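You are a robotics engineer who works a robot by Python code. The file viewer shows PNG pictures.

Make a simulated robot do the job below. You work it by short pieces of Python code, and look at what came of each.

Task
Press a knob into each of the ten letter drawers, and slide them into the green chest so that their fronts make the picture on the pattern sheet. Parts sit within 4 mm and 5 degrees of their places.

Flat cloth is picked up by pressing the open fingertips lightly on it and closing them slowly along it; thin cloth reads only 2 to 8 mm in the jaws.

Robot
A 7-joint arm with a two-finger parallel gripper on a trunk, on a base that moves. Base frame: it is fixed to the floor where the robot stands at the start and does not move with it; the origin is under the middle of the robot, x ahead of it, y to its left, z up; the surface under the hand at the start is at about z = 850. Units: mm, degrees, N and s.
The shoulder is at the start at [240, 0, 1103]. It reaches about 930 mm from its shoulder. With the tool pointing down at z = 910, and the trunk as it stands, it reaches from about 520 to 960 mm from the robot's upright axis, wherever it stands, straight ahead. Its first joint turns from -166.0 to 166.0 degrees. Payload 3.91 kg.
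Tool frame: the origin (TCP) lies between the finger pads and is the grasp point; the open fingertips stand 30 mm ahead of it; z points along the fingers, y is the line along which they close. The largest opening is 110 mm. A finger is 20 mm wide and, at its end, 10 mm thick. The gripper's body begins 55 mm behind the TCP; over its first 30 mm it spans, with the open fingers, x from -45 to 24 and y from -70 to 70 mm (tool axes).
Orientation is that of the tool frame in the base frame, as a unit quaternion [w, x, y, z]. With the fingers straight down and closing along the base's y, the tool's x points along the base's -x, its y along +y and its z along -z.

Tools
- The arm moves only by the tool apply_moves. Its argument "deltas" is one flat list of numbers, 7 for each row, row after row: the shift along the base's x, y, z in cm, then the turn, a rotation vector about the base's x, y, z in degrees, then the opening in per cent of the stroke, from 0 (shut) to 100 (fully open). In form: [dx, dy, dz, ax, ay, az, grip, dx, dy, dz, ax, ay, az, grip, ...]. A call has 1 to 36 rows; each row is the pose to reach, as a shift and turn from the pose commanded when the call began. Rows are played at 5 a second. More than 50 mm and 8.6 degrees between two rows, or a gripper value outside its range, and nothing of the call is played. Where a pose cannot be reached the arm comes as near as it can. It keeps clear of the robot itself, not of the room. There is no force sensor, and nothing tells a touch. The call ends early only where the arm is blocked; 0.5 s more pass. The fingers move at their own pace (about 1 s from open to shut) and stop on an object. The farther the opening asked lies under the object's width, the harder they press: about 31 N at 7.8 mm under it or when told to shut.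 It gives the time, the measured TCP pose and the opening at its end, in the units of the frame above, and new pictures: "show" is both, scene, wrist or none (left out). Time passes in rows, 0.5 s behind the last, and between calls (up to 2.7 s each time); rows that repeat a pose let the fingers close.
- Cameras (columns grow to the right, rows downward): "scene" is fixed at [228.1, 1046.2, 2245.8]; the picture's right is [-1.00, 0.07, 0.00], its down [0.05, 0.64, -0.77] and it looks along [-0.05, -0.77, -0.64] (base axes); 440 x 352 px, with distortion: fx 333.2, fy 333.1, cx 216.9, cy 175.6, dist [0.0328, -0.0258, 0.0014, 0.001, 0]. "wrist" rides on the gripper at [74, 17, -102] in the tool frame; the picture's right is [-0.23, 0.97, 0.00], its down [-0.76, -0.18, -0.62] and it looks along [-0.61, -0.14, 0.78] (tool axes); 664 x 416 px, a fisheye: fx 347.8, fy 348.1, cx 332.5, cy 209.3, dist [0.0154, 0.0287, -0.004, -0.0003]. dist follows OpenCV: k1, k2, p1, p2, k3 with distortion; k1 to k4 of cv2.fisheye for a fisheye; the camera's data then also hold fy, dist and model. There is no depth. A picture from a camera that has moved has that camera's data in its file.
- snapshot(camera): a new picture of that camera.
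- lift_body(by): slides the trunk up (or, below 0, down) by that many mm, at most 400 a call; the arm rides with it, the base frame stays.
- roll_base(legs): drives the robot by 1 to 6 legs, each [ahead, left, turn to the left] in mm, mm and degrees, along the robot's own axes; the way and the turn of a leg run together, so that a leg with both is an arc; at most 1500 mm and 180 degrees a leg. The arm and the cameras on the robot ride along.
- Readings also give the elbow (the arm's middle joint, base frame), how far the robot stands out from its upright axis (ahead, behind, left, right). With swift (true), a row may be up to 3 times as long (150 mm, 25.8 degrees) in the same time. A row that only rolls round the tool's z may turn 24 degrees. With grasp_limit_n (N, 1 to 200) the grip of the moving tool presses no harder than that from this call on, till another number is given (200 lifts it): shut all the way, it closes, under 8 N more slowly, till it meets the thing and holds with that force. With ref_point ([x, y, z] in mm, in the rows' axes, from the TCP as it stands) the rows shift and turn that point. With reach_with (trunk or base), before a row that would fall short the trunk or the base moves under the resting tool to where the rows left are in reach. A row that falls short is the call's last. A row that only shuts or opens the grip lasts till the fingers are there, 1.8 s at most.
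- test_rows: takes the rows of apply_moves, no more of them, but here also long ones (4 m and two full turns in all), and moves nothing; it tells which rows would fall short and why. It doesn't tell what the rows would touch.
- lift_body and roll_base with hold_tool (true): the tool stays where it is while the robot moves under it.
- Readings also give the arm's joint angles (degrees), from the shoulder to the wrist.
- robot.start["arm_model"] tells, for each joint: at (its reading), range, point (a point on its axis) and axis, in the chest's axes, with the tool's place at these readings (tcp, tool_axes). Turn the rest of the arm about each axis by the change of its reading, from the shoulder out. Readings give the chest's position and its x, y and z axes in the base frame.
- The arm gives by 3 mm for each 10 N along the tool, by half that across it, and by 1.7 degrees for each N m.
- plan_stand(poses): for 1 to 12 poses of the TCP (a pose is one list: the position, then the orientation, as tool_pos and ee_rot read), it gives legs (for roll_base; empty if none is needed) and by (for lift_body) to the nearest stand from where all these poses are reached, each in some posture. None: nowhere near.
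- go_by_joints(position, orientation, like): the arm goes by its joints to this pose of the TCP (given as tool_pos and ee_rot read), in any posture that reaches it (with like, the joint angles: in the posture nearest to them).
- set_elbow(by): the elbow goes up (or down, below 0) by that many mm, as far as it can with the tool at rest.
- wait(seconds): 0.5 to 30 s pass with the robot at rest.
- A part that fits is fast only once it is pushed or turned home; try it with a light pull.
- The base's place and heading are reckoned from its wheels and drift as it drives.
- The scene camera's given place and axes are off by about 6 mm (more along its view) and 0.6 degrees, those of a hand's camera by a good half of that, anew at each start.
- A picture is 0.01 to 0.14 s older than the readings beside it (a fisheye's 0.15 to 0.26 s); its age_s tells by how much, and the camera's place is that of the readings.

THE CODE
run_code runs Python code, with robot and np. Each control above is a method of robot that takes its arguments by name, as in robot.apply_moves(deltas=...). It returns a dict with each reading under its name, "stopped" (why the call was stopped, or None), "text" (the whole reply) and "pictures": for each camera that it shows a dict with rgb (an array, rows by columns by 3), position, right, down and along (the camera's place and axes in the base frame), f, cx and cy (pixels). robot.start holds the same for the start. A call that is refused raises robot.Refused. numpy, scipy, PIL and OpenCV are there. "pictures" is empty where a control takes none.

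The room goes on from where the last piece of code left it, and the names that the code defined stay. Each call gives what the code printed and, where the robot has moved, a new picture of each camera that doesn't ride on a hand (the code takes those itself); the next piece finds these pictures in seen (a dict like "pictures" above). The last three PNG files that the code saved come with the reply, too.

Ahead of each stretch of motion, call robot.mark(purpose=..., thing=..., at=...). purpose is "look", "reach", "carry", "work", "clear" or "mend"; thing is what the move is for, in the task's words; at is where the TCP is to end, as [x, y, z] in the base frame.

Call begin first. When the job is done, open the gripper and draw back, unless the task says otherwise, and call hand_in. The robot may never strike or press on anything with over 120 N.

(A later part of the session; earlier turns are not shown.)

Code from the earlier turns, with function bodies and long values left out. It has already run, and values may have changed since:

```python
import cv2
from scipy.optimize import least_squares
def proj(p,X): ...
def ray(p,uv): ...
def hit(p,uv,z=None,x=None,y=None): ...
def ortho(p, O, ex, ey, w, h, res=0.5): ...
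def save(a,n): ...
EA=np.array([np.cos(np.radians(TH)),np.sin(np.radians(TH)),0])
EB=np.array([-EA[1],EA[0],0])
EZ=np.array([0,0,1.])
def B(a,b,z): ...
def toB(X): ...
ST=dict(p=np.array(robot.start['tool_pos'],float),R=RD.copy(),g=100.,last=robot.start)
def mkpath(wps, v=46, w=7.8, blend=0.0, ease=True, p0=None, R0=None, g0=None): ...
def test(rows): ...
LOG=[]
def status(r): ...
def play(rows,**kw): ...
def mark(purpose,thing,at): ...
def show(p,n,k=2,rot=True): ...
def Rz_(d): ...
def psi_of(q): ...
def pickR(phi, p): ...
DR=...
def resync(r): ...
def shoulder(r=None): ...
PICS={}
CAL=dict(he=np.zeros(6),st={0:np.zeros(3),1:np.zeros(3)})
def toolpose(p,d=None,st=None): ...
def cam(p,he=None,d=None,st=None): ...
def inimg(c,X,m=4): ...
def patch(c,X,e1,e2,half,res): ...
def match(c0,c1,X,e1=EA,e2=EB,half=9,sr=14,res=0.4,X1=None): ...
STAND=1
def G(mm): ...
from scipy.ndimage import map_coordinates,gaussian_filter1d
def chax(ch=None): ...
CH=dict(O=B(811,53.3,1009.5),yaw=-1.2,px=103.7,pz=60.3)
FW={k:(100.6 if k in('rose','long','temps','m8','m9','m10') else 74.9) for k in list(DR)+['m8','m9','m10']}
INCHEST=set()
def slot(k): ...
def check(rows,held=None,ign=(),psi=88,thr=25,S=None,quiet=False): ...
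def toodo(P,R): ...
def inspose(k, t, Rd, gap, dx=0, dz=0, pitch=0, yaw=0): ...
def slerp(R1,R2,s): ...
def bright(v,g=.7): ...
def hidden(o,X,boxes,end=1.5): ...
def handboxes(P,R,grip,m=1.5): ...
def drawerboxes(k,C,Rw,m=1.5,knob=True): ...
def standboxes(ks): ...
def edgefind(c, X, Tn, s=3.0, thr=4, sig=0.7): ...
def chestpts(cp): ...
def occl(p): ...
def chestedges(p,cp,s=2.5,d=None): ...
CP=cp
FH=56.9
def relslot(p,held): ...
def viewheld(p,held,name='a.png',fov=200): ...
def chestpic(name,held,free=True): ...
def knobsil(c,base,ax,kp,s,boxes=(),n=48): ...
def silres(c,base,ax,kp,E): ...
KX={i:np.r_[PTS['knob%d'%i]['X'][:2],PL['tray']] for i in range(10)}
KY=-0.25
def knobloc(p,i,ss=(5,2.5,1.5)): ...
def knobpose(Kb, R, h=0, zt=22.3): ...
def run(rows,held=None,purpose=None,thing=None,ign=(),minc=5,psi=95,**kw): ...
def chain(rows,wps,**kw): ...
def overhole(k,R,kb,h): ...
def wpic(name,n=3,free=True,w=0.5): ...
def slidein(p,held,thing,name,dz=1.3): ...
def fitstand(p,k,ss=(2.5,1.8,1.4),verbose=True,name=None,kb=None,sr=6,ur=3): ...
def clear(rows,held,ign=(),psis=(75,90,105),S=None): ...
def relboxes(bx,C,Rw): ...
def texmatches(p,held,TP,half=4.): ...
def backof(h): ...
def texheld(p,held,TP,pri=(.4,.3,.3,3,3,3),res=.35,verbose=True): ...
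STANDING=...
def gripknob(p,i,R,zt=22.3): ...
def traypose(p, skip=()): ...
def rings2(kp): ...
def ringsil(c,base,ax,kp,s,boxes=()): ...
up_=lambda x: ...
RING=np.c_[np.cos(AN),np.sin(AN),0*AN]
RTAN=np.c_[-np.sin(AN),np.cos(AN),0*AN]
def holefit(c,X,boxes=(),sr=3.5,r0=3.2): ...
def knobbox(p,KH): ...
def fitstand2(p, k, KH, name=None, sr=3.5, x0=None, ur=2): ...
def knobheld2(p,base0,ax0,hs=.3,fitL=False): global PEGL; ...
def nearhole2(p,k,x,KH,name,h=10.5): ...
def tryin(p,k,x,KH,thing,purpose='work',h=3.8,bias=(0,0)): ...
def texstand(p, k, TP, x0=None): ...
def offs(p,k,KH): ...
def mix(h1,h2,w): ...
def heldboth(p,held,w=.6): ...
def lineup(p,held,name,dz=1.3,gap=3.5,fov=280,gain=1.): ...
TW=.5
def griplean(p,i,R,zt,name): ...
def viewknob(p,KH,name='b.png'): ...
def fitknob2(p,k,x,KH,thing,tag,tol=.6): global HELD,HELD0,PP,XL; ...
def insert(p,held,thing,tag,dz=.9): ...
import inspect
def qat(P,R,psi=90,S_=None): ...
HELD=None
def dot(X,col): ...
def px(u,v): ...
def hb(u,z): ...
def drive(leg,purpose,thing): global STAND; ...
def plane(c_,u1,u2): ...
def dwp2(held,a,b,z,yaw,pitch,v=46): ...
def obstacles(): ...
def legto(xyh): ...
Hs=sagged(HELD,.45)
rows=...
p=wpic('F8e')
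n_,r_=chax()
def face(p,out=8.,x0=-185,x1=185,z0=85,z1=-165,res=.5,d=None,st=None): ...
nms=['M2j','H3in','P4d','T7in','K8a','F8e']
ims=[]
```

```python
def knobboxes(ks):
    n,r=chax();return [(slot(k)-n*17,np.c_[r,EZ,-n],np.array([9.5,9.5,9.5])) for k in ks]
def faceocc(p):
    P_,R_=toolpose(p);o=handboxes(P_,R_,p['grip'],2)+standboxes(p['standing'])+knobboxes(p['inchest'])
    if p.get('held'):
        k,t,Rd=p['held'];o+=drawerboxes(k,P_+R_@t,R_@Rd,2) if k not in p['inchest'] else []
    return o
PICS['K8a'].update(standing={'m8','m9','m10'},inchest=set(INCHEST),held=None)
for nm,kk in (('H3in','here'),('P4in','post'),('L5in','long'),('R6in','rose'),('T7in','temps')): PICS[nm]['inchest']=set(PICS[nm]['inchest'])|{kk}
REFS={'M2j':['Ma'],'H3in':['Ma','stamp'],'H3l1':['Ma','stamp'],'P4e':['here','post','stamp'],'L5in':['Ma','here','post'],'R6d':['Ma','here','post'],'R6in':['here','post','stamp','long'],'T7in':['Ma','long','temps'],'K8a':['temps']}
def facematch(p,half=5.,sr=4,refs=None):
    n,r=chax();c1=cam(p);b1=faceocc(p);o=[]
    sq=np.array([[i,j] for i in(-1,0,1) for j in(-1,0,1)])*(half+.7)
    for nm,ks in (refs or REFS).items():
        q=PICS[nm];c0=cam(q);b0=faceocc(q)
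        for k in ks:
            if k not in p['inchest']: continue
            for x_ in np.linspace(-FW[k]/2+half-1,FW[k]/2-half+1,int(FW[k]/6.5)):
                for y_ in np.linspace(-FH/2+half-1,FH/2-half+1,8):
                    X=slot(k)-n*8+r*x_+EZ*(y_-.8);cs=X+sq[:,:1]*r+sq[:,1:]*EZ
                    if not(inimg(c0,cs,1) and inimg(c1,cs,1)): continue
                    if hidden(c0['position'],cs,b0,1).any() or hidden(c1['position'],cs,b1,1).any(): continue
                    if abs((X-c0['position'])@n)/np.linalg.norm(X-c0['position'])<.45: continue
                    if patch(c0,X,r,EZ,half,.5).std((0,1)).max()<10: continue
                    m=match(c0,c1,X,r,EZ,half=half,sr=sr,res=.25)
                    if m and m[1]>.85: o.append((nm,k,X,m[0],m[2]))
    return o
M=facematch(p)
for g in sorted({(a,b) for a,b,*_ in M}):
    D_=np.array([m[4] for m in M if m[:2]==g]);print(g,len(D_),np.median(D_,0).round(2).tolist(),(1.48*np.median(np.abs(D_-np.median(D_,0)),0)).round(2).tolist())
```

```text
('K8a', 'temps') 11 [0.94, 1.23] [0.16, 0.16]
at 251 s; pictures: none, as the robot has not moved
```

```python
def prof(p,reg_,ax,out=8.,ext=0,d=None):
    x0,x1,z0,z1=reg_;n,r=chax();c_=cam(p,d=d)
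    if ax=='x': x0-=ext;x1+=ext
    else: z0+=ext;z1-=ext
    im=ortho(c_,CH['O']-n*out+r*x0+EZ*z0,r,-EZ,x1-x0,z0-z1,.1).astype(float)
    return np.log(im+8).mean(0 if ax=='x' else 1)
def shift1(q,p,reg_,ax,out=8.,sr=3,d=None):
    a=gaussian_filter1d(prof(q,reg_,ax,out),5,axis=0,order=1)[8:-8];b=gaussian_filter1d(prof(p,reg_,ax,out,sr,d),5,axis=0,order=1)[8:-8]
    sc=np.array([np.sum(a*b[i:i+len(a)])/np.sqrt(np.sum(a*a)*np.sum(b[i:i+len(a)]**2)) for i in range(len(b)-len(a)+1)]);j=sc.argmax()
    return round((j*.1-sr)*(1 if ax=='x' else -1),2),round(sc[j],2)
LF={'Ma top z':((-140,-90,60,48),'z',8,['M2j','H3in','H3l1','L5in','R6d']),
    'Ma left x':((-154,-143,53,45),'x',8,['H3in','H3l1','T7in','R6d','L5in']),
    'gap x':((-84,-71,54,40),'x',8,['H3in','L5in','R6d','R6in']),
    'temps left x':((-154,-143,-72,-108),'x',8,['K8a']),
    'temps left x hi':((-154,-143,-70,-80),'x',8,['K8a','T7in']),
    'temps bot z':((-135,-90,-108,-121),'z',8,['K8a']),
    'temps bot z2':((-104,-90,-108,-121),'z',8,['T7in']),
    'plinth bot z':((-150,-92,-134,-146),'z',6,['P4d','M2j','T7in','H3l1']),
    'plinth left x':((-168,-156,-124,-138),'x',6,['P4d','K8a','H3l1'])}
for nm,(rg,ax,out,rs) in LF.items(): print(nm,[(q,*shift1(PICS[q],p,rg,ax,out)) for q in rs])
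print('K8a vs T7in',shift1(PICS['T7in'],PICS['K8a'],(-154,-143,-64,-80),'x'),shift1(PICS['T7in'],PICS['K8a'],(-150,-140,-55,-67),'z'))
for i in (8,9):
    X,e=knobloc(p,i);print(i,toB(X-KX[i]).round(2),e, toB(knobloc(PICS['K8a'],i)[0]-KX[i]).round(2) if i==8 else '')
```

```text
Ma top z [('M2j', np.float64(-0.9), np.float64(0.98)), ('H3in', np.float64(-0.1), np.float64(0.93)), ('H3l1', np.float64(-0.3), np.float64(0.97)), ('L5in', np.float64(-2.0), np.float64(1.0)), ('R6d', np.float64(0.7), np.float64(0.65))]
Ma left x [('H3in', np.float64(3.0), np.float64(0.85)), ('H3l1', np.float64(2.3), np.float64(0.99)), ('T7in', np.float64(-1.8), np.float64(0.19)), ('R6d', np.float64(3.0), np.float64(0.78)), ('L5in', np.float64(2.8), np.float64(0.44))]
gap x [('H3in', np.float64(1.3), np.float64(0.97)), ('L5in', np.float64(2.8), np.float64(0.74)), ('R6d', np.float64(2.9), np.float64(0.97)), ('R6in', np.float64(3.0), np.float64(0.21))]
temps left x [('K8a', np.float64(1.2), np.float64(0.98))]
temps left x hi [('K8a', np.float64(1.3), np.float64(0.98)), ('T7in', np.float64(1.5), np.float64(0.99))]
temps bot z [('K8a', np.float64(1.5), np.float64(0.96))]
temps bot z2 [('T7in', np.float64(-0.4), np.float64(0.51))]
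plinth bot z [('P4d', np.float64(1.5), np.float64(0.98)), ('M2j', np.float64(0.7), np.float64(0.99)), ('T7in', np.float64(-1.4), np.float64(0.98)), ('H3l1', np.float64(0.1), np.float64(0.45))]
plinth left x [('P4d', np.float64(0.8), np.float64(0.92)), ('K8a', np.float64(2.1), np.float64(0.82)), ('H3l1', np.float64(-3.0), np.float64(0.7))]
K8a vs T7in (np.float64(0.3), np.float64(0.99)) (np.float64(-2.1), np.float64(0.61))
8 [4.7 1.8 0. ] 0.29409295895572996 [ 0.6 -0.1  0. ]
9 [5.4 3.3 0. ] 0.30446312770357054
at 251 s; pictures: none, as the robot has not moved
```

```python
n_,r_=chax();MF=np.c_[r_,EZ,-n_]
def W3(x,z,o): return CH['O']+MF@[x,z,o]
def toplane(c_,uv,out):
    d=ray(c_,uv)@MF;o=(c_['position']-CH['O'])@MF;return (o+d*((out-o[2])/d[:,2])[:,None])[:,:2]
LF2=[('Ma',(-140,-90,60,48),'z',['M2j','H3in','H3l1','L5in']),('Ma',(-154,-143,53,45),'x',['H3in','H3l1','R6d','L5in']),('Ma',(-84,-71,54,40),'x',['H3in','L5in','R6d']),
     ('temps',(-154,-143,-72,-108),'x',['K8a']),('temps',(-154,-143,-70,-80),'x',['K8a','T7in']),('temps',(-135,-90,-108,-121),'z',['K8a']),
     ('plinth',(-150,-92,-134,-146),'z',['P4d','M2j','T7in']),('plinth',(-168,-156,-124,-138),'x',['P4d','K8a'])]
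def lineobs(p,LFs,thr=.9):
    o=[]
    for g,rg,ax,rs in LFs:
        out=6 if g=='plinth' else 8;x_,z_=(rg[0]+rg[1])/2,(rg[2]+rg[3])/2;ob_=[(p['name'],proj(cam(p),W3(x_,z_,out)))]
        for q in rs:
            s,sc=shift1(PICS[q],p,rg,ax,out,sr=5)
            if sc>thr and abs(s)<4.8: ob_.append((q,proj(cam(PICS[q]),W3(x_-s*(ax=='x'),z_-s*(ax=='z'),out))))
        if len(ob_)>1: o.append((g,[0] if ax=='x' else [1],ob_,1.))
    return o
def patchobs(p,**kw):
    M=facematch(p,**kw);cnt={}
    for m in M: cnt[m[:2]]=cnt.get(m[:2],0)+1
    return [(k_,[0,1],[(nm,proj(cam(PICS[nm]),X)),(p['name'],uv[None])],min(1,np.sqrt(4/cnt[(nm,k_)]))) for nm,k_,X,uv,d in M if not(nm=='T7in' and k_=='temps')]
def faceBA(p,obs,sg,extra=()):
    nms=sorted({n for f in obs for n,_ in f[2]}|{p['name']});gs=sorted({f[0] for f in obs})
    D0={n:PICS[n]['d'].copy() for n in nms};E={n:chestedges(PICS[n],CP,1.8) for n in nms if n!='K8a' and (n!=p['name'] or 'edges' in extra)};Xc=chestpts(CP)[0]
    o0=np.array([6. if g=='plinth' else 8.5 for g in gs]);so=np.array([3. if g=='plinth' else .7 for g in gs])
    def f(y,parts=False):
        D={n:y[6*i:6*i+6] for i,n in enumerate(nms)};O=dict(zip(gs,y[6*len(nms):]));C={n:cam(PICS[n],d=D[n]) for n in nms};o=[];rp=[]
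        for g,axs,ob_,w in obs:
            V=np.array([toplane(C[n],uv,O[g])[0][axs] for n,uv in ob_]);e=(V-V.mean(0)).ravel();rp.append(e);o.append(e*w/.25)
        for n,(idx,uv,nn,w) in E.items():
            if len(idx): o.append(np.sum((proj(C[n],Xc[idx])-uv)*nn,1)*w/.6*min(1,np.sqrt(30/len(idx))))
        if parts: return rp
        e=np.concatenate(o)
        return np.concatenate([np.sign(e)*np.sqrt(np.log1p(e*e))]+[D[n]/(sg if n==p['name'] else np.array([.9,.9,.5,.08,.08,.08])) for n in nms]+[(y[6*len(nms):]-o0)/so])
    s=least_squares(f,np.r_[np.concatenate([D0[n] for n in nms]),o0]);i=nms.index(p['name']);sd=np.sqrt(np.diag(np.linalg.inv(s.jac.T@s.jac)))
    print(p['name'],'d',s.x[6*i:6*i+6].round(2).tolist(),'bench',toB(s.x[6*i:6*i+3]).round(2),'sd',sd[6*i:6*i+6].round(2).tolist(),'outs',dict(zip(gs,s.x[6*len(nms):].round(2).tolist())),'rms %.2f'%np.sqrt(np.mean(np.concatenate(f(s.x,True))**2)))
    return {n:s.x[6*i:6*i+6] for i,n in enumerate(nms)},s
obs=lineobs(p,LF2)+patchobs(p)
D,s_=faceBA(p,obs,np.array([4,4,.6,.08,.08,.25]))
for n in D: print(n,(D[n]-PICS[n]['d']).round(2).tolist())
q=dict(p,d=D['F8e']);H1=heldboth(p,Hs,TW);relslot(p,H1);relslot(q,H1)
```

```text
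F8e d [-2.93, 1.01, 0.0, -0.07, -0.01, -0.04] bench [-3.1  0.3  0. ] sd [0.83, 0.73, 0.34, 0.07, 0.07, 0.23] outs {'Ma': 9.27, 'plinth': 2.95, 'temps': 8.51} rms 0.15
F8e [-2.93, 1.01, 0.0, -0.07, -0.01, -0.04]
H3in [1.17, 0.3, 0.01, 0.02, -0.01, -0.01]
H3l1 [1.07, 0.09, -0.04, 0.07, -0.09, 0.05]
K8a [0.36, 0.44, 0.11, 0.01, -0.0, 0.01]
L5in [-0.06, -0.0, -0.02, 0.03, -0.02, -0.02]
M2j [1.0, 0.36, 0.11, 0.05, -0.07, 0.01]
P4d [1.08, 0.36, -0.09, 0.03, -0.03, -0.0]
R6d [0.19, 0.1, 0.01, 0.02, 0.02, -0.02]
T7in [0.25, 0.19, -0.07, 0.02, 0.02, -0.01]
tex n 18973 res 0.10 [0.16, -0.01, 0.25, -0.25, 0.25, -0.02] sd [0.02, 0.02, 0.06, 0.08, 0.09, 0.03]
held change [0.0, -0.0, 0.0, 0.0, 0.0, 0.0] {'fh+1': (10, 0.64), 'fh-1': (10, -0.15), 'fv+1': (10, 0.12), 'lb+1': (1, -1.18), 'lt+1': (8, 0.51)}
  back: edges - print [0.0, 0.0, 0.0]
back (right,up,out) [2.25, -0.53, 23.32] front [2.1, -0.12, 127.27] rot(pitch,yaw,roll) [-0.22, -0.08, -0.05]
back (right,up,out) [2.11, -0.45, 26.42] front [1.9, -0.1, 130.36] rot(pitch,yaw,roll) [-0.19, -0.12, 0.02]
at 251 s; pictures: none, as the robot has not moved
```

```python
def setstand(p,d):
    # move the horizontal part of a picture's correction into the stand's offset
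    P_,R_=toolpose(p,d=d);st=CAL['st'][p['stand']].copy();st[2]+=d[5];d2=np.r_[0,0,d[2],d[3],d[4],0]
    st[:2]+=(P_-toolpose(p,d=d2,st=st)[0])[:2];CAL['st'][p['stand']]=st;p['d']=d2;print('stand',p['stand'],st.round(2).tolist())
def rezero(p,f=.7):
    w=p['raw'];e=(w['read']+w['cam']+w['fk'])/3-w['cmd'];ST['p']=ST['p']+f*e;w['cmd']=w['cmd']+f*e
_lineobs=lineobs
def lineobs(p,LFs,thr=.9):
    c_=cam(p);bx=faceocc(p);ok=[]
    for f_ in LFs:
        x0,x1,z0,z1=f_[1];cs=np.array([W3(x_,z_,8.5) for x_ in np.linspace(x0,x1,4) for z_ in np.linspace(z0,z1,4)])
        if inimg(c_,cs,2) and not hidden(c_['position'],cs,bx,1).any(): ok.append(f_)
    return _lineobs(p,ok,thr)
_chestpic=chestpic
def chestpic(name,held,free=True,sg=(.6,.6,.6,.08,.08,.08)):
    p=wpic(name,free=free);p.update(standing=set(STANDING),inchest=set(INCHEST),held=held)
    obs=lineobs(p,LF2)+patchobs(p);print('  features',len(obs))
    if obs: p['d']=faceBA(p,obs,np.array(sg),('edges',))[0][name]
    return p
setstand(p,D['F8e']);rezero(p);relslot(p,H1)
mark('carry','drawer with the leaves into its opening',inspose(*H1,gap=3)[0])
p,H2,b=lineup(p,H1,'F8l0',dz=.9,gap=4,gain=.95)
```

```text
stand 3 [-3.04, 1.0, -0.04]
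back (right,up,out) [2.11, -0.45, 26.42] front [1.9, -0.1, 130.36] rot(pitch,yaw,roll) [-0.19, -0.12, 0.02]
t 252.4 tcpB [674.6 155.6 981.7] err [ 1.5 -0.9  1.1] rot err [-0.1  0.1 -0.1] grip 16.4 q [9.4, 97.1, -124.0, 117.7, -4.9, -99.1, 31.4] elbB [ 537.  -169.2 1183.2] chest z 1157.2  
  features 25
F8l0 d [0.1, 0.11, 0.18, -0.07, -0.02, -0.0] bench [0.1 0.1 0.2] sd [0.41, 0.24, 0.29, 0.07, 0.07, 0.08] outs {'Ma': 9.23, 'here': 9.09, 'plinth': 2.36, 'temps': 8.5} rms 0.30
tex n 19058 res 0.10 [-0.0, -0.0, 0.01, -0.01, 0.01, 0.01] sd [0.02, 0.02, 0.06, 0.08, 0.09, 0.03]
held change [0.0, -0.0, 0.0, 0.0, 0.0, 0.0] {'fh+1': (11, 0.0), 'fh-1': (10, -0.54), 'fv+1': (13, 0.11), 'lt+1': (6, 0.45)}
  back: edges - print [0.0, 0.0, 0.0]
back (right,up,out) [-0.15, 1.64, 3.57] front [-0.36, 1.93, 107.51] rot(pitch,yaw,roll) [-0.16, -0.12, 0.04]
at 253 s; pictures: scene, a.png
```

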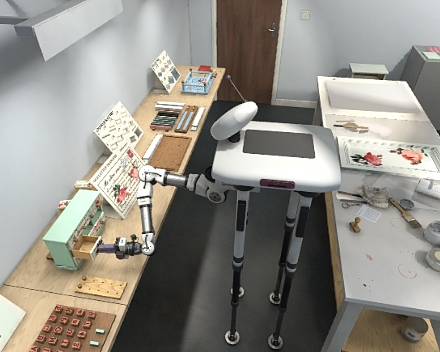

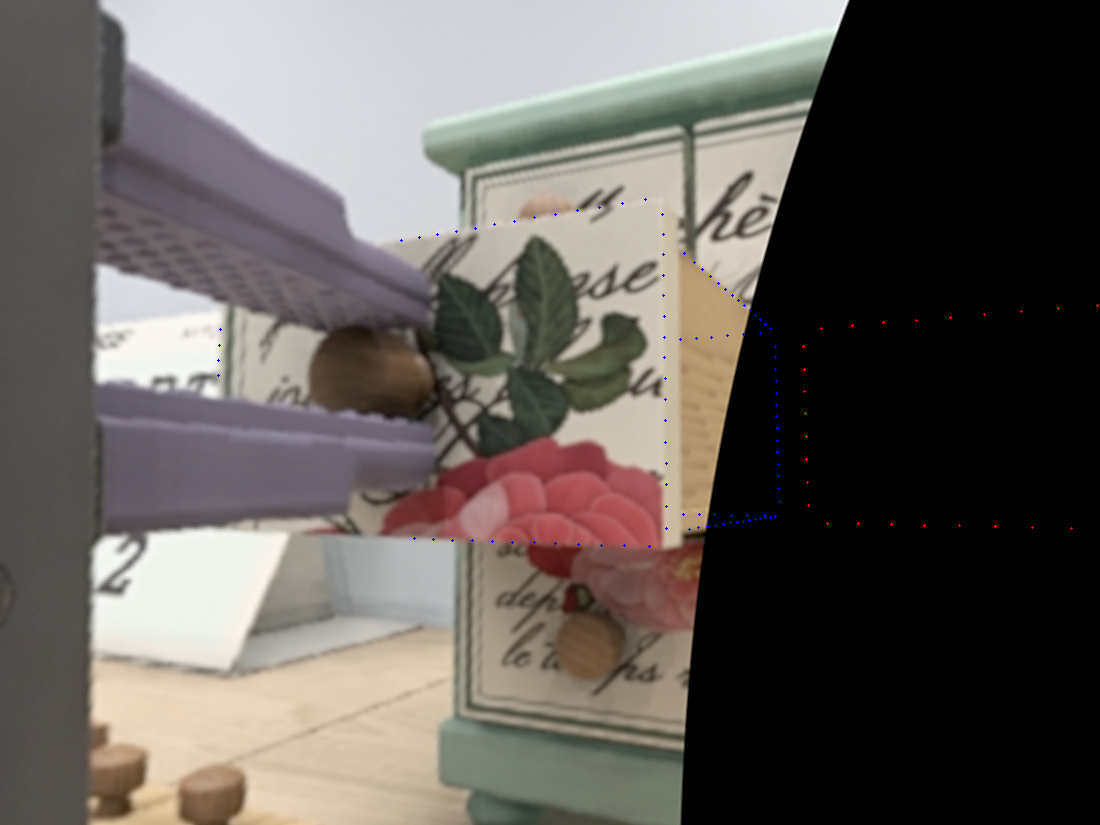

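```python
HELD=H2;q,f=slidein(p,H2,'drawer with the leaves','F8in',dz=.9);show(q,'b.png',rot=False);save(bright(face(q,x0=-180,x1=0,res=.25)),'a.png')
```

```text
t 254.6 tcpB [684.1 154.1 981. ] err [ 0.4 -1.6  1.5] rot err [-0.   0.2 -0.2] grip 16.4 q [9.7, 97.1, -124.0, 116.2, -5.3, -97.6, 31.4] elbB [ 539.4 -169.4 1181.7] chest z 1157.2  
lag [0.8 0.5 0.7]
t 256.3 tcpB [772.6 152.5 980.4] err [-1.6 -1.1  1.8] rot err [ 0.   0.  -0.1] grip 16.4 q [10.4, 97.6, -124.2, 103.0, -5.5, -83.6, 33.1] elbB [ 538.4 -174.8 1182. ] chest z 1154.4  
lag [0.4 0.8 2.7]
  features 51
F8in d [-0.54, 1.1, 0.11, -0.11, -0.03, -0.01] bench [-0.8  0.9  0.1] sd [0.31, 0.17, 0.2, 0.07, 0.07, 0.08] outs {'Ma': 9.37, 'here': 9.23, 'plinth': 4.32, 'temps': 8.82} rms 0.15
back (right,up,out) [1.05, 1.2, -95.03] front [0.73, 0.81, 8.91] rot(pitch,yaw,roll) [0.22, -0.18, 0.03]
at 257 s; pictures: scene, b.png, a.png
```

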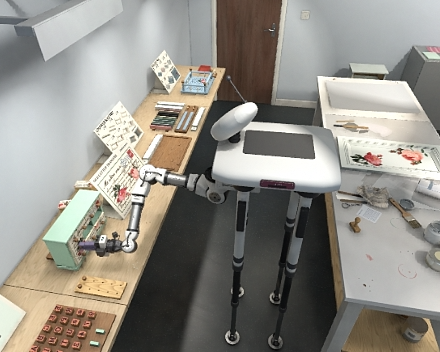

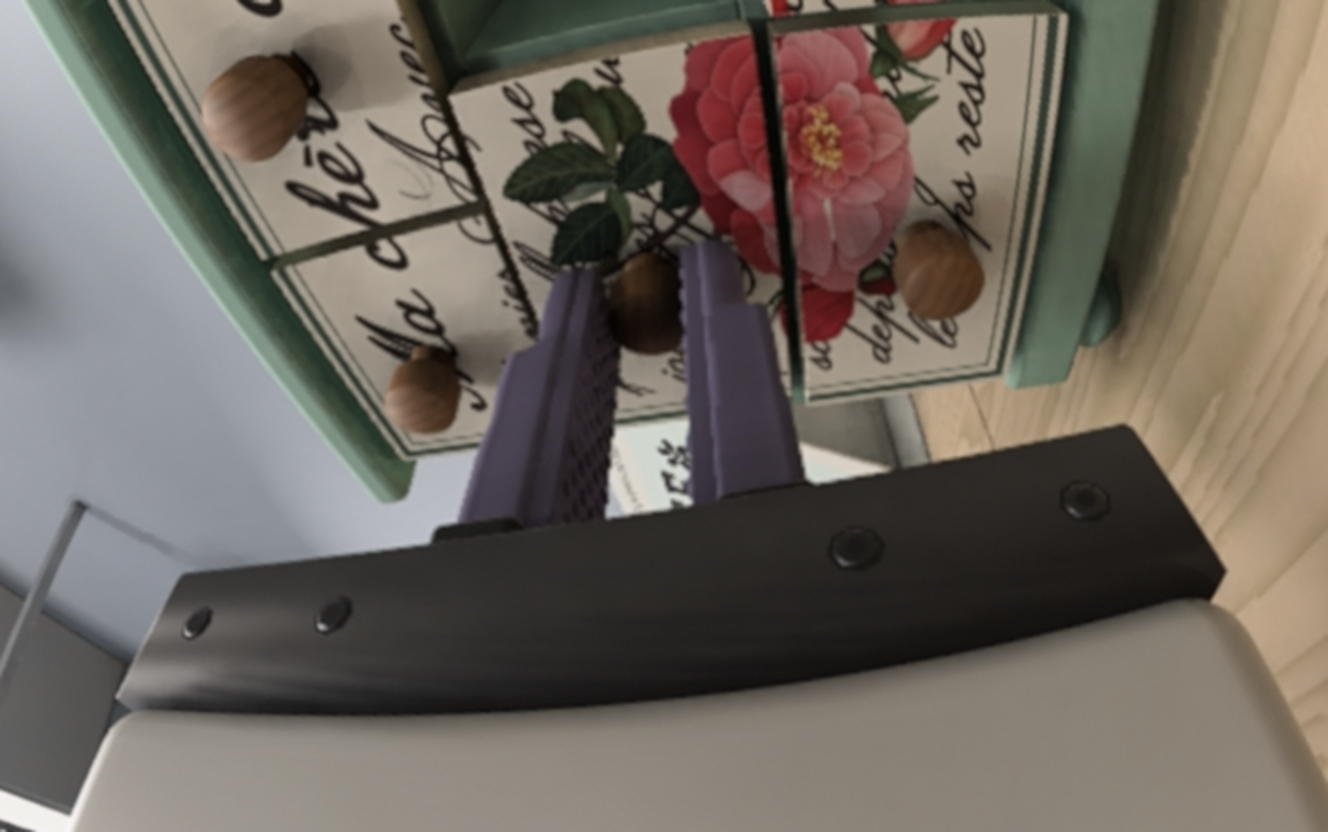

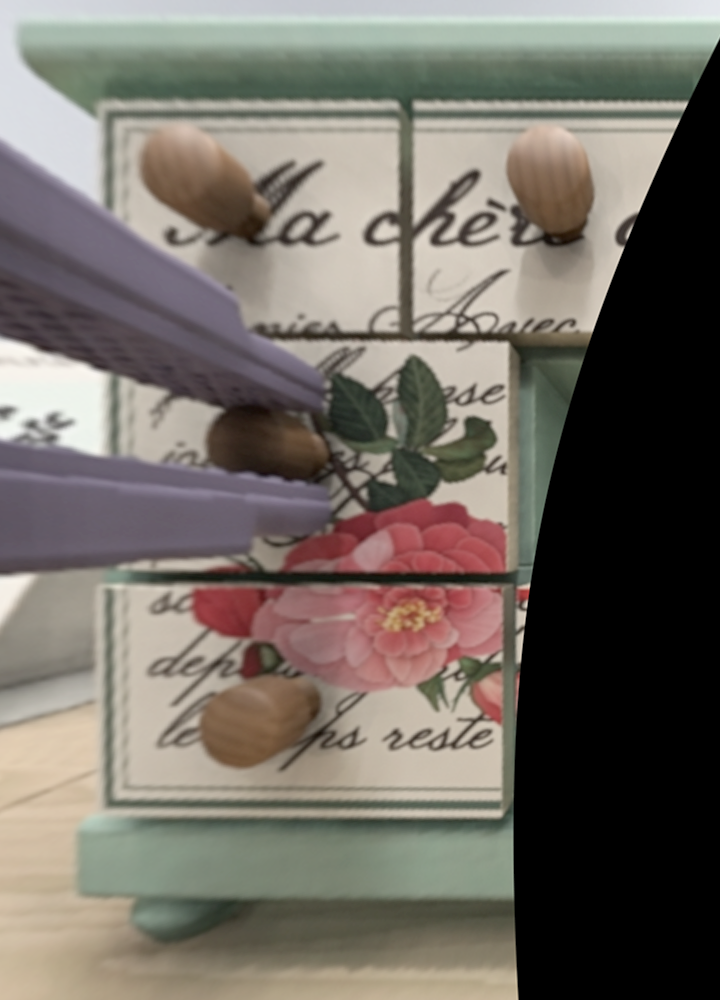

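```python
INCHEST.add('m10');HELD=None;PICS['F8in']['inchest']=set(INCHEST)
REFS['F8in']=['Ma','here','temps']
for phi in (200,215,230,245,255):
    P,Rr=knobpose(KX[9],pickR(phi,12),0,23.3);print(phi,qat(P,Rr,90,shoulder()[0]),clear([(P,Rr,G(36))]*2,None,ign=('tray','table'),psis=(90,110))[:3])
k='m9';RK=pickR(220,12)
n_,r_=chax();P0=ST['p'].copy()
Ph,Rh=knobpose(KX[9],RK,36,23.3)
rows0=mkpath([(P0,ST['R'],G(30))])
rows1=chain(rows0,[(P0-n_*45,None,G(34),30),(B(715,250,985),slerp(ST['R'],Rh,.55),G(36)),(Ph+B(-4,0,16),Rh,G(36)),(Ph,Rh,G(36),25)],blend=.8)
print(clear(rows1[3:],None,psis=(70,90,120))[:7]);check(rows1,None,ign=('knob_m10',),psi=95)
test(rows1)
```

```text
200 ([-14.0, 86.0, -92.0, 48.0, 80.0, -77.0, 43.0], 38) [(('body', 'chest'), 26), (('j6', 'lid'), 45), (('body', 'lid'), 49)]
215 ([-13.0, 86.0, -92.0, 49.0, 83.0, -75.0, 28.0], 38) [(('body', 'chest'), 30), (('j6', 'lid'), 34), (('j6', 'chest'), 43)]
230 ([-12.0, 86.0, -92.0, 48.0, 86.0, -74.0, 11.0], 38) [(('j6', 'lid'), 23), (('body', 'chest'), 27), (('j6', 'chest'), 32)]
245 ([-12.0, 86.0, -92.0, 46.0, 90.0, -74.0, -7.0], 38) [(('j6', 'lid'), 10), (('body', 'chest'), 18), (('j6', 'chest'), 20)]
255 ([-13.0, 86.0, -92.0, 43.0, 92.0, -74.0, -19.0], 38) [(('j6', 'lid'), 2), (('body', 'chest'), 10), (('j6', 'chest'), 12)]
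[(('fingers', 'tray'), 21), (('fingers', 'knob_m10'), 26), (('body', 'lid'), 26), (('body', 'chest'), 29), (('fingers', 'knob_temps'), 32), (('fingers', 'knob_Ma'), 35), (('elbow', 'table'), 37)]
19 rows; near: {('fingers', 'chest'): (6, 1), ('fingers', 'knob_temps'): (22, 2), ('fingers', 'knob_Ma'): (25, 2), ('fingers', 'tray'): (21, 18)} 
 q min [ -12.   73. -105.   50.  -23.  -94.    7.] max [ 21.  87. -86. 109.  80. -77.  28.]
every row is in reach
at 257 s; pictures: scene
```

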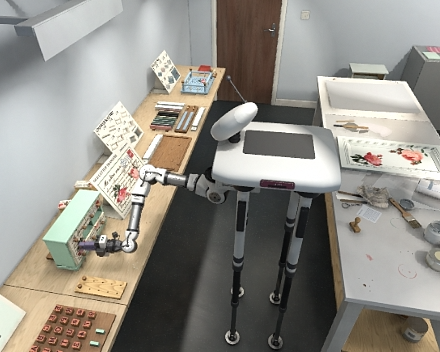

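```python
mark('clear','drawer with the leaves',rows1[3][0])
play(rows1[:1])
mark('reach','knob',Ph)
r=play(rows1[1:])
p=wpic('K9a');X,e=knobloc(p,9);print(toB(X),toB(KX[9]),e,psi_of(np.array(ST['last']['joint angles'])))
print(toB(knobloc(p,8)[0]),toB(KX[8]))
show(p,'a.png',rot=False)
```

```text
t 257.5 tcpB [772.8 152.5 980.4] err [-1.4 -1.1  1.8] rot err [ 0.   0.  -0.1] grip 16.9 q [10.4, 97.6, -124.2, 103.0, -5.5, -83.5, 33.1] elbB [ 538.4 -174.8 1182. ] chest z 1154.4  
t 261.8 tcpB [758.  297.1 937.2] err [ 1.7 -0.4  2.4] rot err [-0.1  0.1  0.1] grip 34.9 q [-13.1, 80.6, -72.3, 49.5, 67.1, -85.8, 20.0] elbB [ 519.   -21.8 1104.1] chest z 1152.2  
[756.8 300.1 864.1] [757.  300.8 864.1] 0.15319160630761242 109.93059966372567
[755.7 258.5 864.1] [756.1 258.9 864.1]
at 262 s; pictures: scene, a.png
```

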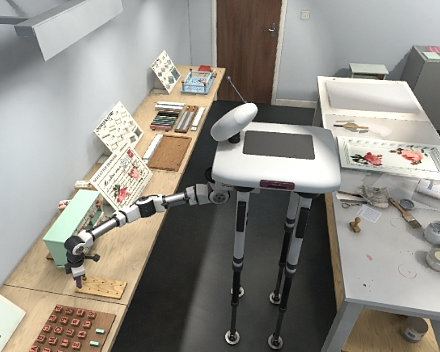

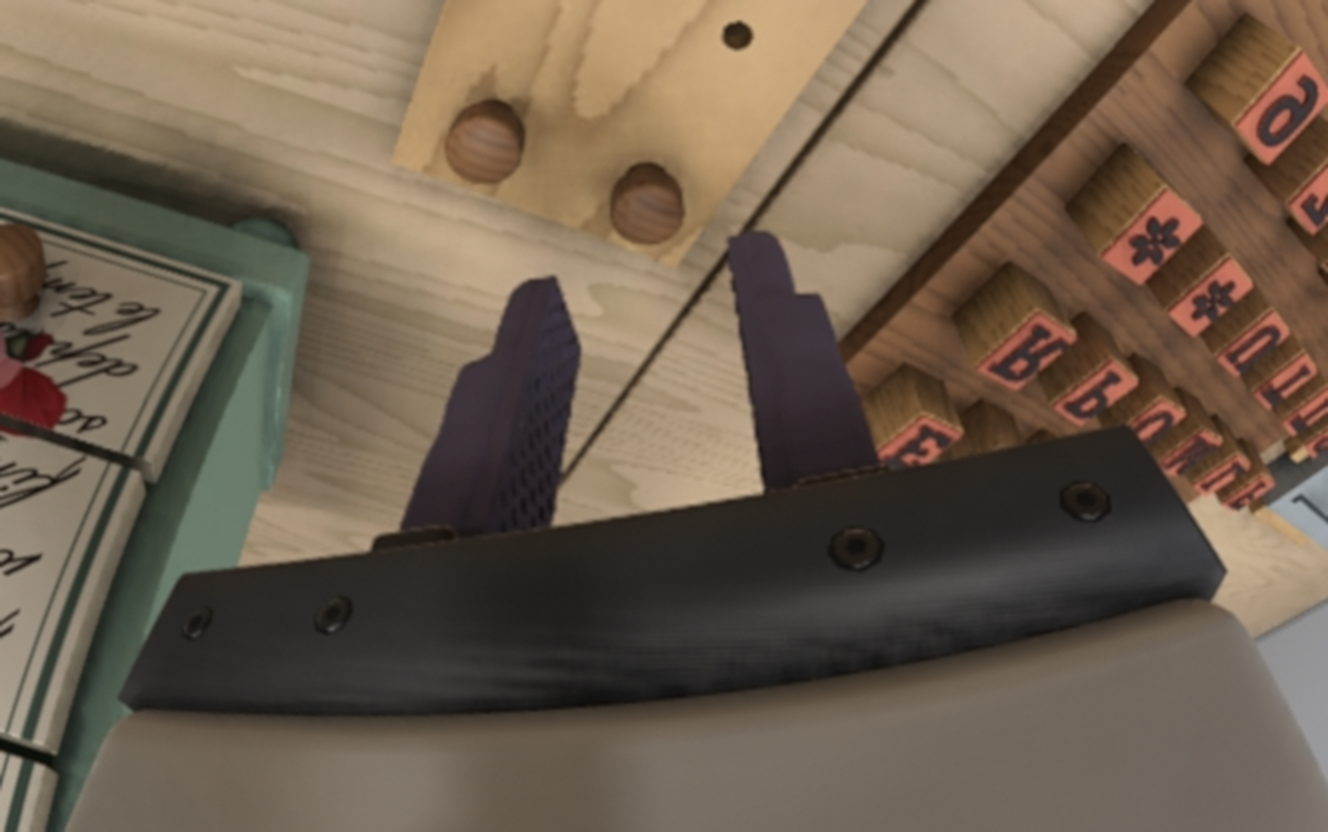

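```python
kb1,ax=gripknob(p,9,RK,23.3);q=wpic('K9b')
try:
    xt,H_=traypose(q,skip=[9]);P_,R_=toolpose(q);kb2=(H_(xt,9)-P_)@R_;ax=R_.T@EZ;print('from holes',kb2.round(2).tolist())
except Exception as e: print(e);kb2=kb1
KH0=((kb1+kb2)/2,ax);print(knobheld2(q,*KH0));show(q,'a.png',rot=False)
```

```text
t 264.3 tcpB [755.3 296.7 900.4] err [0.3 0.  2.6] rot err [-0.3  0.   0.2] grip 16.2 q [-12.7, 77.9, -74.1, 49.9, 66.3, -82.8, 20.5] elbB [ 515.4  -24.8 1085.3] chest z 1152.9  
knob base in tool [2.02, -0.4, 36.16] grip 16.2
tray holes [7] [621.15, 261.95, 864.34, -1.58, 3.37] sd [0.79, 1.46, 1.44, 0.87, 0.05]
from holes [1.54, -0.76, 35.58]
K9b knob [2.22, -0.36, 35.6] x [-0.42, -0.11, 0.33, 0.17, 6.63] [(7, -0.26), (11, -0.72), (5, 0.94)]
(array([ 2.2, -0.4, 35.6]), array([-0.2, -0. , -1. ]))
at 265 s; pictures: scene, a.png
```

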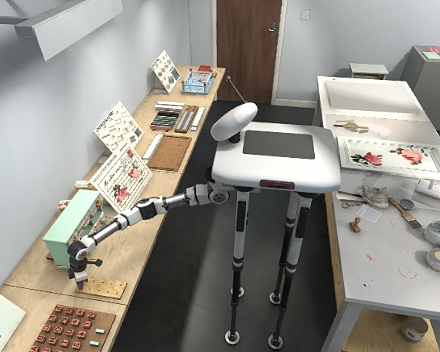

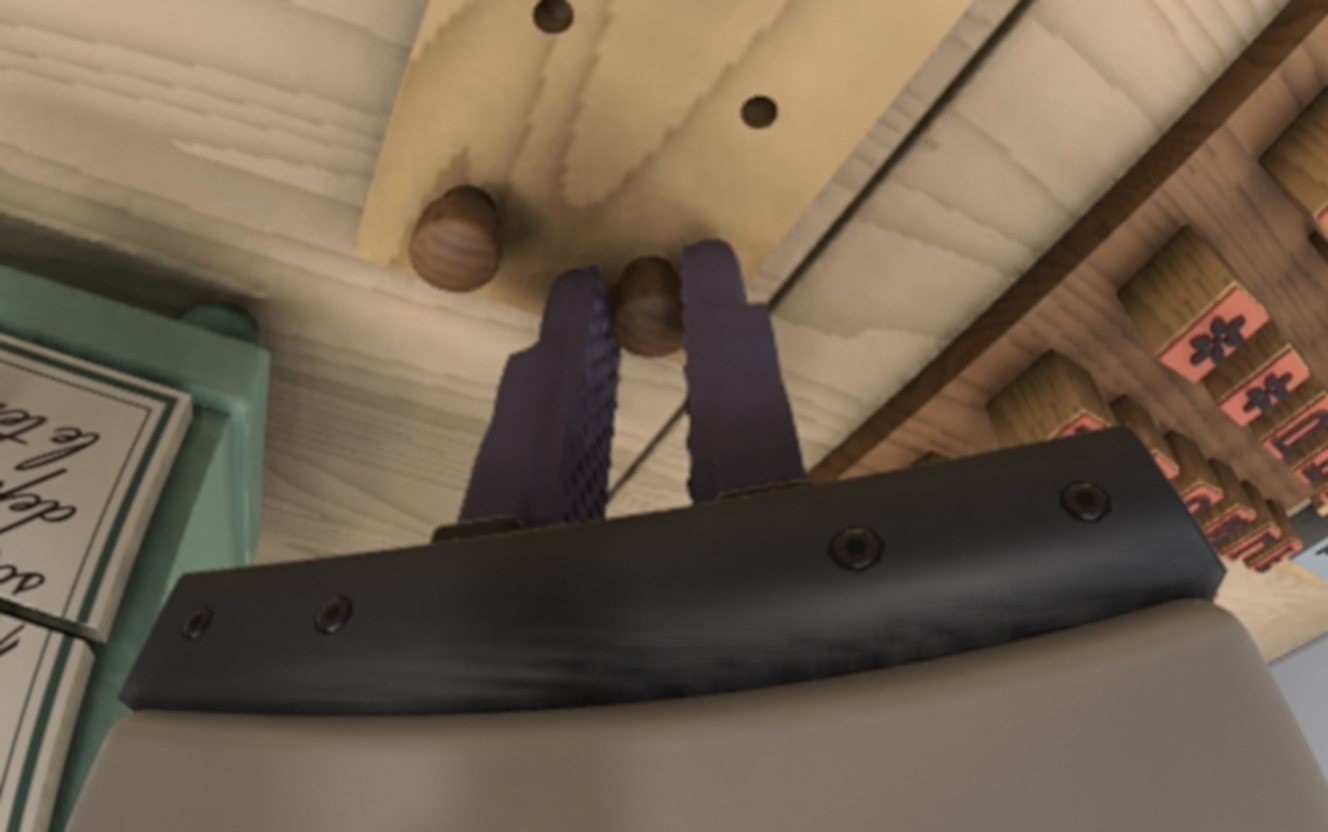

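```python
P0=ST['p'].copy();R0_=ST['R'].copy();RD9=pickR(254,12);KH0=(np.array([2.05,KY,35.75]),KH0[1])
Pend,Rend=toodo(B(818,-305,1185),RD9)
rows=mkpath([(P0+[0,0,14],None,0,10),(P0+B(-6,0,55),None,0,30),(B(705,205,1080),slerp(R0_,Rend,.3),0),(B(740,0,1175),slerp(R0_,Rend,.6),0),(Pend,Rend,0)],blend=1.0)
print(clear(rows[3:],None,psis=(90,110,130))[:5])
r=run(rows,None,'carry','knob',ign=('tray',),psi=110,minc=12)
assert np.linalg.norm(np.array(r['tool_pos'])-ST['p'])<6
p=wpic('F9a');KH=knobheld2(p,*KH0);xa=fitstand(p,'m9',sr=3,ur=2);xb=fitstand(p,'m8',sr=3,ur=2)
HOME3=list(ST['last']['robot x, y, heading']);ST3=CAL['st'][STAND].copy()
def drive(leg,purpose,thing):
    global STAND
    r0=ST['last'];h=r0['robot x, y, heading'][2];d=Rz_(h)@np.array([leg[0],leg[1],0.]);mark(purpose,thing,ST['p']+d)
    r=robot.roll_base(legs=[list(map(float,leg))]);LOG.append(r)
    print(r['stopped'],r['robot x, y, heading'],'moved',toB(np.array(r['tool_pos'])-r0['tool_pos']))
    r1=robot.wait(seconds=.5);resync(r1);STAND+=1;CAL['st'][STAND]=CAL['st'][STAND-1].copy();status(r1);return r1
r=drive([183,0,0],'carry','knob')
p=wpic('F9b');show(p,'a.png',rot=False);print('psi',psi_of(np.array(ST['last']['joint angles'])),toB(shoulder()[0]))
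```

```text
[(('body', 'lid'), 12), (('body', 'chest'), 19), (('fingers', 'sheet'), 39), (('body', 'knob_Ma'), 40), (('wrist', 'lid'), 48)]
20 rows; near: {('fingers', 'table'): (19, 0), ('body', 'lid'): (12, 5), ('body', 'chest'): (19, 4)} 
 q min [ -13.   78.  -74.   38.   66. -111.  -68.] max [ 39. 102. -61.  83.  94. -83.  23.]
t 269.3 tcpB [ 822.5 -308.3 1188.3] err [ 1.1 -3.1  3.3] rot err [-0.1  0.1  0.3] grip 16.2 q [37.1, 103.6, -69.8, 37.3, 94.2, -109.0, -68.6] elbB [ 477.6 -319.4 1253.6] chest z 1157.5  
F9a knob [1.83, -0.29, 35.76] x [0.12, -0.04, -0.46, 0.04, 6.61] [(8, 0.07), (11, -0.5), (24, 0.06)]
m9 [1010.43, -302.21, 953.47, 278.91] {'bt': (13, -0.1), 'bv+1': (2, 0.69), 'fh+1': (24, 0.03), 'fh-1': (23, -0.13), 'fv+1': (15, 0.03), 'fv-1': (13, -0.18), 'lb+1': (8, 0.34)}
m8 [1017.25, -134.89, 953.6, 287.53] {'bt': (16, 0.27), 'fh+1': (4, -0.25), 'fv-1': (1, 0.44), 'lt-1': (14, -0.04)}
None [85.7, -163.6, -13.4] moved [183.1   3.8  -0.1]
t 272.3 tcpB [1007. -306. 1189.] err [0. 0. 0.] rot err [0. 0. 0.] grip 16.2 q [37.1, 103.5, -69.8, 37.5, 94.2, -109.0, -68.4] elbB [ 660.7 -318.8 1252.3] chest z 1157.7  
psi 104.9050624611205 [ 362.2 -137.8 1157.7]
at 273 s; pictures: scene, a.png
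```

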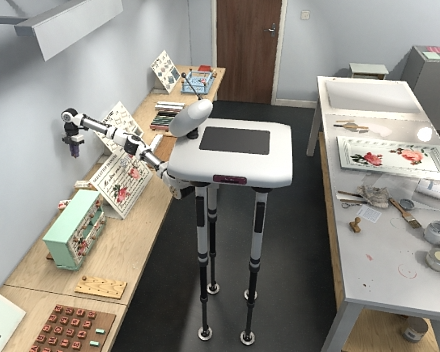

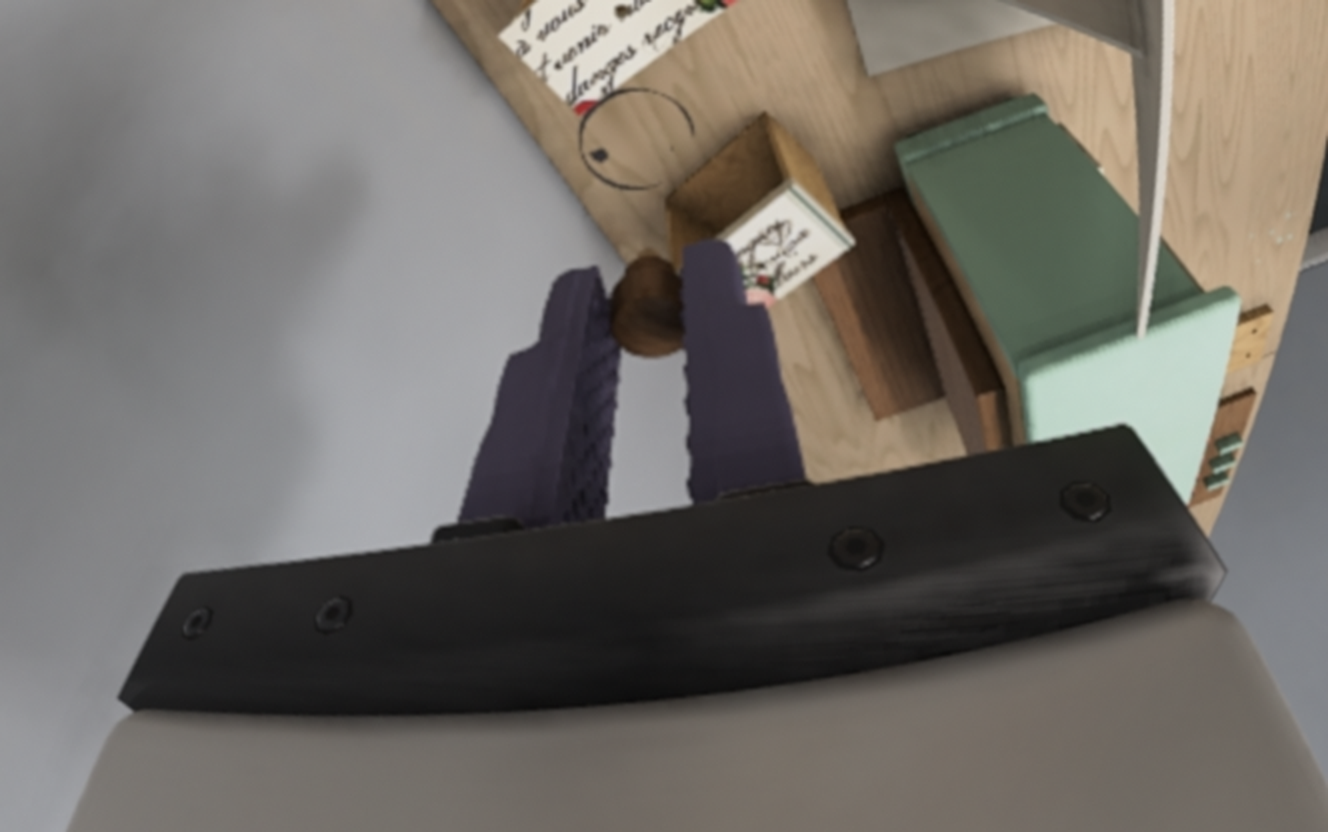

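```python
x9=fitstand(p,'m9',kb=KH,sr=8,ur=2);x8=fitstand(p,'m8',kb=KH,sr=8,ur=2)
d9=np.array(x9)[[0,1,3]]-DR['m9'];d8=np.array(x8)[[0,1,3]]-DR['m8'];print(d9.round(2),d8.round(2))
assert np.abs(d9[:2]).max()<7 and np.abs(d9-d8)[:2].max()<3
CAL['st'][STAND][:2]-=B(*d9[:2],0)[:2]
Po,Ro=overhole(k,RD9,KH[0],22)
mark('carry','knob',Po)
r=robot.set_elbow(by=65);status(r);ps=psi_of(np.array(r['joint angles']));print('psi',ps)
rows=mkpath([(Po+[0,0,40],Ro,0),(Po,Ro,0,22)],blend=.6)
print(clear(rows,None,psis=(ps,ps+20,ps+35))[:6])
r=run(rows,None,'carry','knob',psi=ps+20,minc=15);print('psi',psi_of(np.array(r['joint angles'])))
p=wpic('F9c');KH=knobheld2(p,*KH0);x0=fitstand(p,k,kb=KH,sr=4,ur=2)
x=fitstand2(p,k,KH,'a.png',sr=1.5,x0=x0);show(p,'b.png',rot=False);viewknob(p,KH,'c.png')
P_,R_=toolpose(p);print(toB(B(*x[:3])-(P_+R_@KH[0])))
```

```text
m9 [1012.62, -301.52, 953.62, 278.66] {'fh+1': (4, 0.35), 'fh-1': (20, -0.07), 'fv-1': (14, 0.02)}
m8 [1020.09, -133.67, 953.69, 286.51] {'bt': (20, 0.03), 'bv+1': (11, 0.42), 'fh+1': (11, 0.07), 'fh-1': (10, -0.32), 'fv+1': (14, -0.37), 'lb+1': (12, 0.14), 'lt-1': (4, 0.35)}
[ 0.3 -0.8 -0.4] [ 1.5 -0.6 -1.1]
t 274.3 tcpB [1006.8 -306.  1189.2] err [-0.2 -0.   0.2] rot err [ 0.   0.  -0.1] grip 16.2 q [36.5, 118.3, -114.9, 37.5, 137.7, -95.7, -74.9] elbB [ 645.6 -302.8 1313.5] chest z 1157.9  
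psi 57.77410299717999
[(('fingers', 'm9'), 26), (('forearm', 'sheet'), 29), (('body', 'wall'), 39), (('j6', 'wall'), 56)]
7 rows; near: {} 
 q min [  38.   99.  -99.   38.  114. -100.  -71.] max [ 44. 111. -95.  53. 119. -84. -67.]
t 276.1 tcpB [1013.2 -306.1 1010.3] err [-1.   0.8 -0.6] rot err [-0.1  0.1  0.3] grip 16.2 q [44.3, 103.0, -106.2, 53.9, 121.1, -80.4, -68.4] elbB [ 638.7 -358.1 1232. ] chest z 1159.6  
psi 69.7996602593407
F9c knob [1.98, -0.23, 35.62] x [0.06, 0.02, 0.1, 0.14, 6.62] [(8, -0.06), (11, -0.57), (24, 0.0)]
m9 [1012.52, -300.59, 952.93, 278.76] {'bt': (11, -0.49), 'bv+1': (4, 0.29), 'fh+1': (24, 0.15), 'fh-1': (6, 0.03), 'fv+1': (14, 0.05), 'fv-1': (6, -0.16), 'lb+1': (3, -0.05), 'lt-1': (13, -1.0)}
m9 [1010.7, -300.95, 953.8, 278.95] hole r 3.20 n 21 {'bt': (10, -0.26), 'fh+1': (23, 0.56), 'fh-1': (8, 0.77), 'fv+1': (11, -0.08), 'fv-1': (2, -0.59), 'lt-1': (12, 0.34)}
[ -0.8  -1.1 -21.4]
at 277 s; pictures: scene, a.png, b.png, c.png
```

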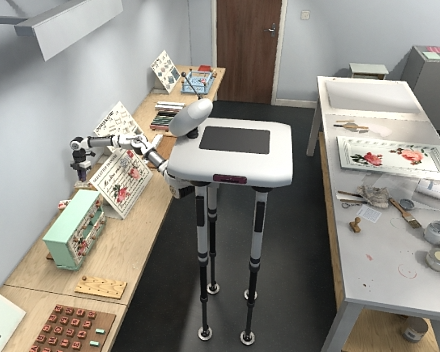

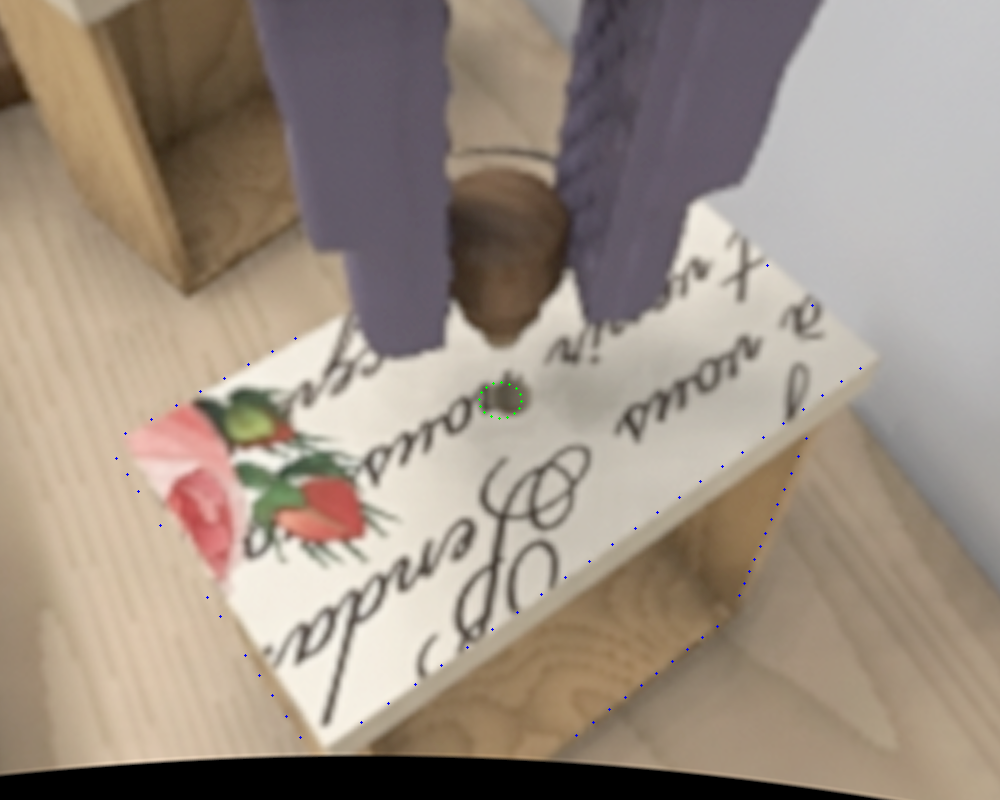

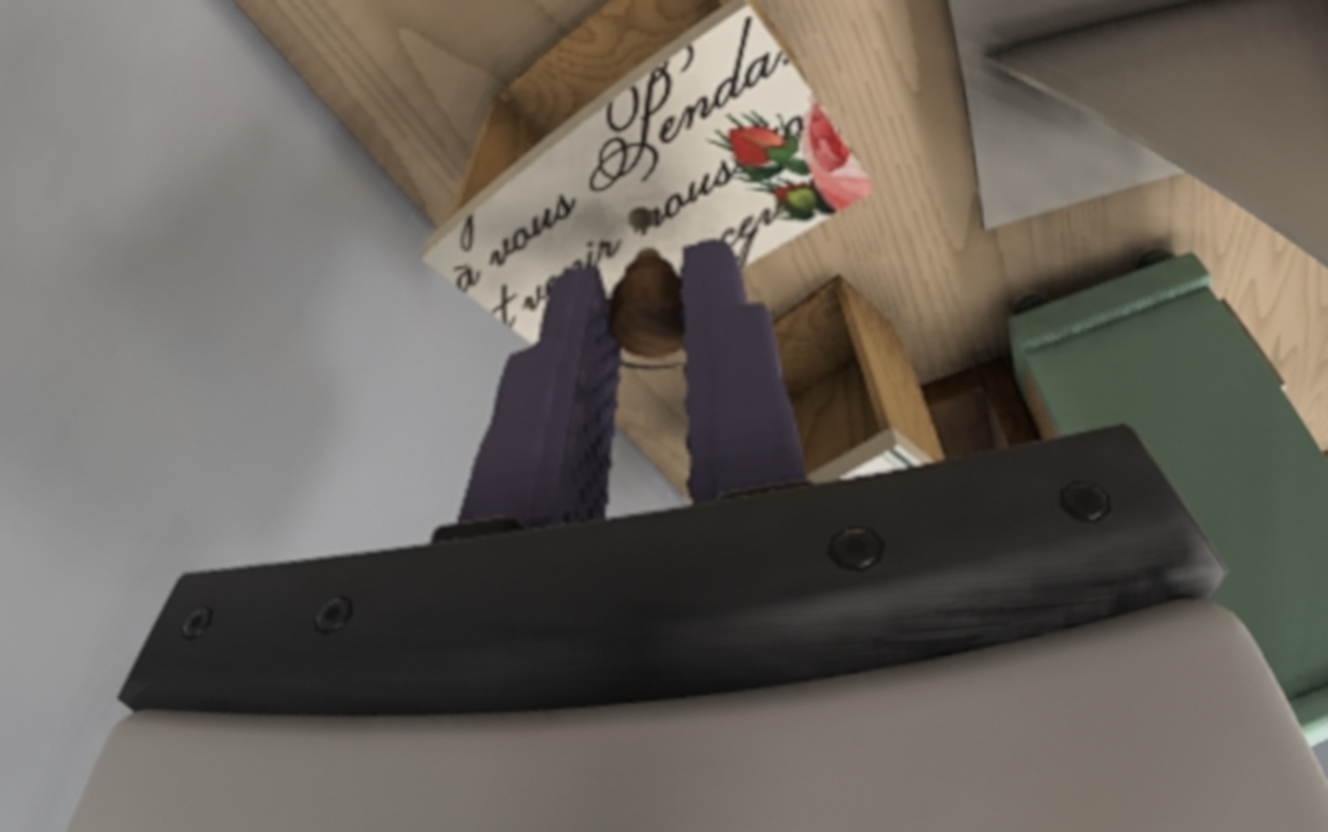

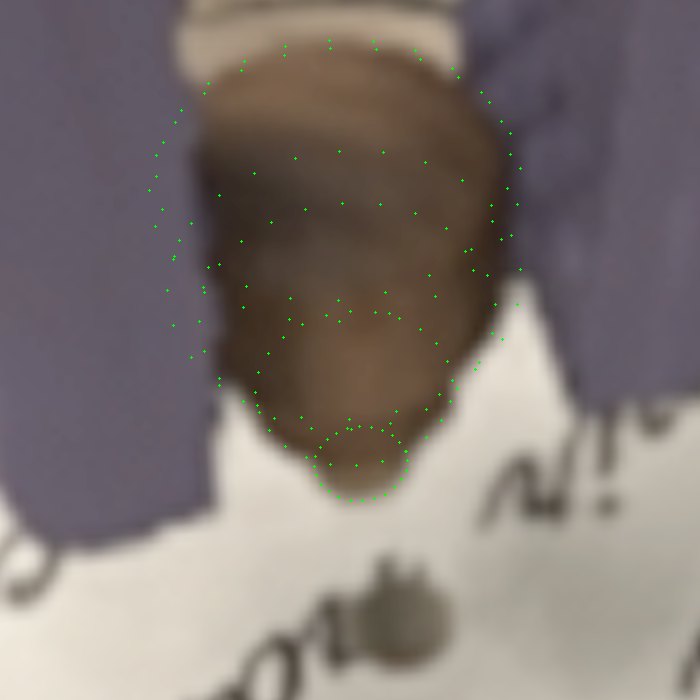

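```python
def holeview(p,xs,name,w=20):
    c_=cam(p);C=B(xs[0][0],xs[0][1],xs[0][2]);res=w/700;im=bright(ortho(c_,C+EA*w/2+EB*w/2,-EB,-EA,w,w,res)).copy()
    for x_,col in zip(xs,[(0,255,0),(255,0,0),(0,0,255)]):
        Y=hit(c_,proj(c_,B(*x_[:3])+3.2*RING),z=C[2]);U=np.c_[(w/2-(Y-C)@EB)/res,(w/2-(Y-C)@EA)/res]
        for u in U: cv2.circle(im,(int(round(u[0])),int(round(u[1]))),2,col,-1)
    save(im,name)
def holefit2(c_,X,r0=3.2):
    # use only rim points whose outside is plain paper
    x=np.zeros(2);im=c_['rgb'].min(2).astype(np.float32)
    for s in(2.,1.4,1.2):
        Cc=X+[x[0],x[1],0];uv,nn,ok,gg=edgefind(c_,Cc+r0*RING,RTAN,s,thr=8)
        o=np.min([cv2.remap(im,*[proj(c_,Cc+rr*RING)[:,i].astype(np.float32)[None] for i in(0,1)],cv2.INTER_LINEAR)[0] for rr in(4.4,5.)],0)
        ok&=o>.85*np.percentile(o,80)
        x=least_squares(lambda y:np.sum((proj(c_,X+[y[0],y[1],0]+r0*RING)-uv)*nn,1)[ok],x,loss='soft_l1',f_scale=.3).x
    return X+[x[0],x[1],0],ok.sum()
Y,n_ok=holefit2(cam(p),B(*x0[:3]));xh=np.r_[toB(Y),x0[3]];print(xh.round(2).tolist(),n_ok,x0.round(2).tolist())
holeview(p,[xh,x0],'a.png')
```

```text
[1012.59, -300.55, 952.93, 278.76] 34 [1012.52, -300.59, 952.93, 278.76]
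at 277 s; pictures: a.png
```

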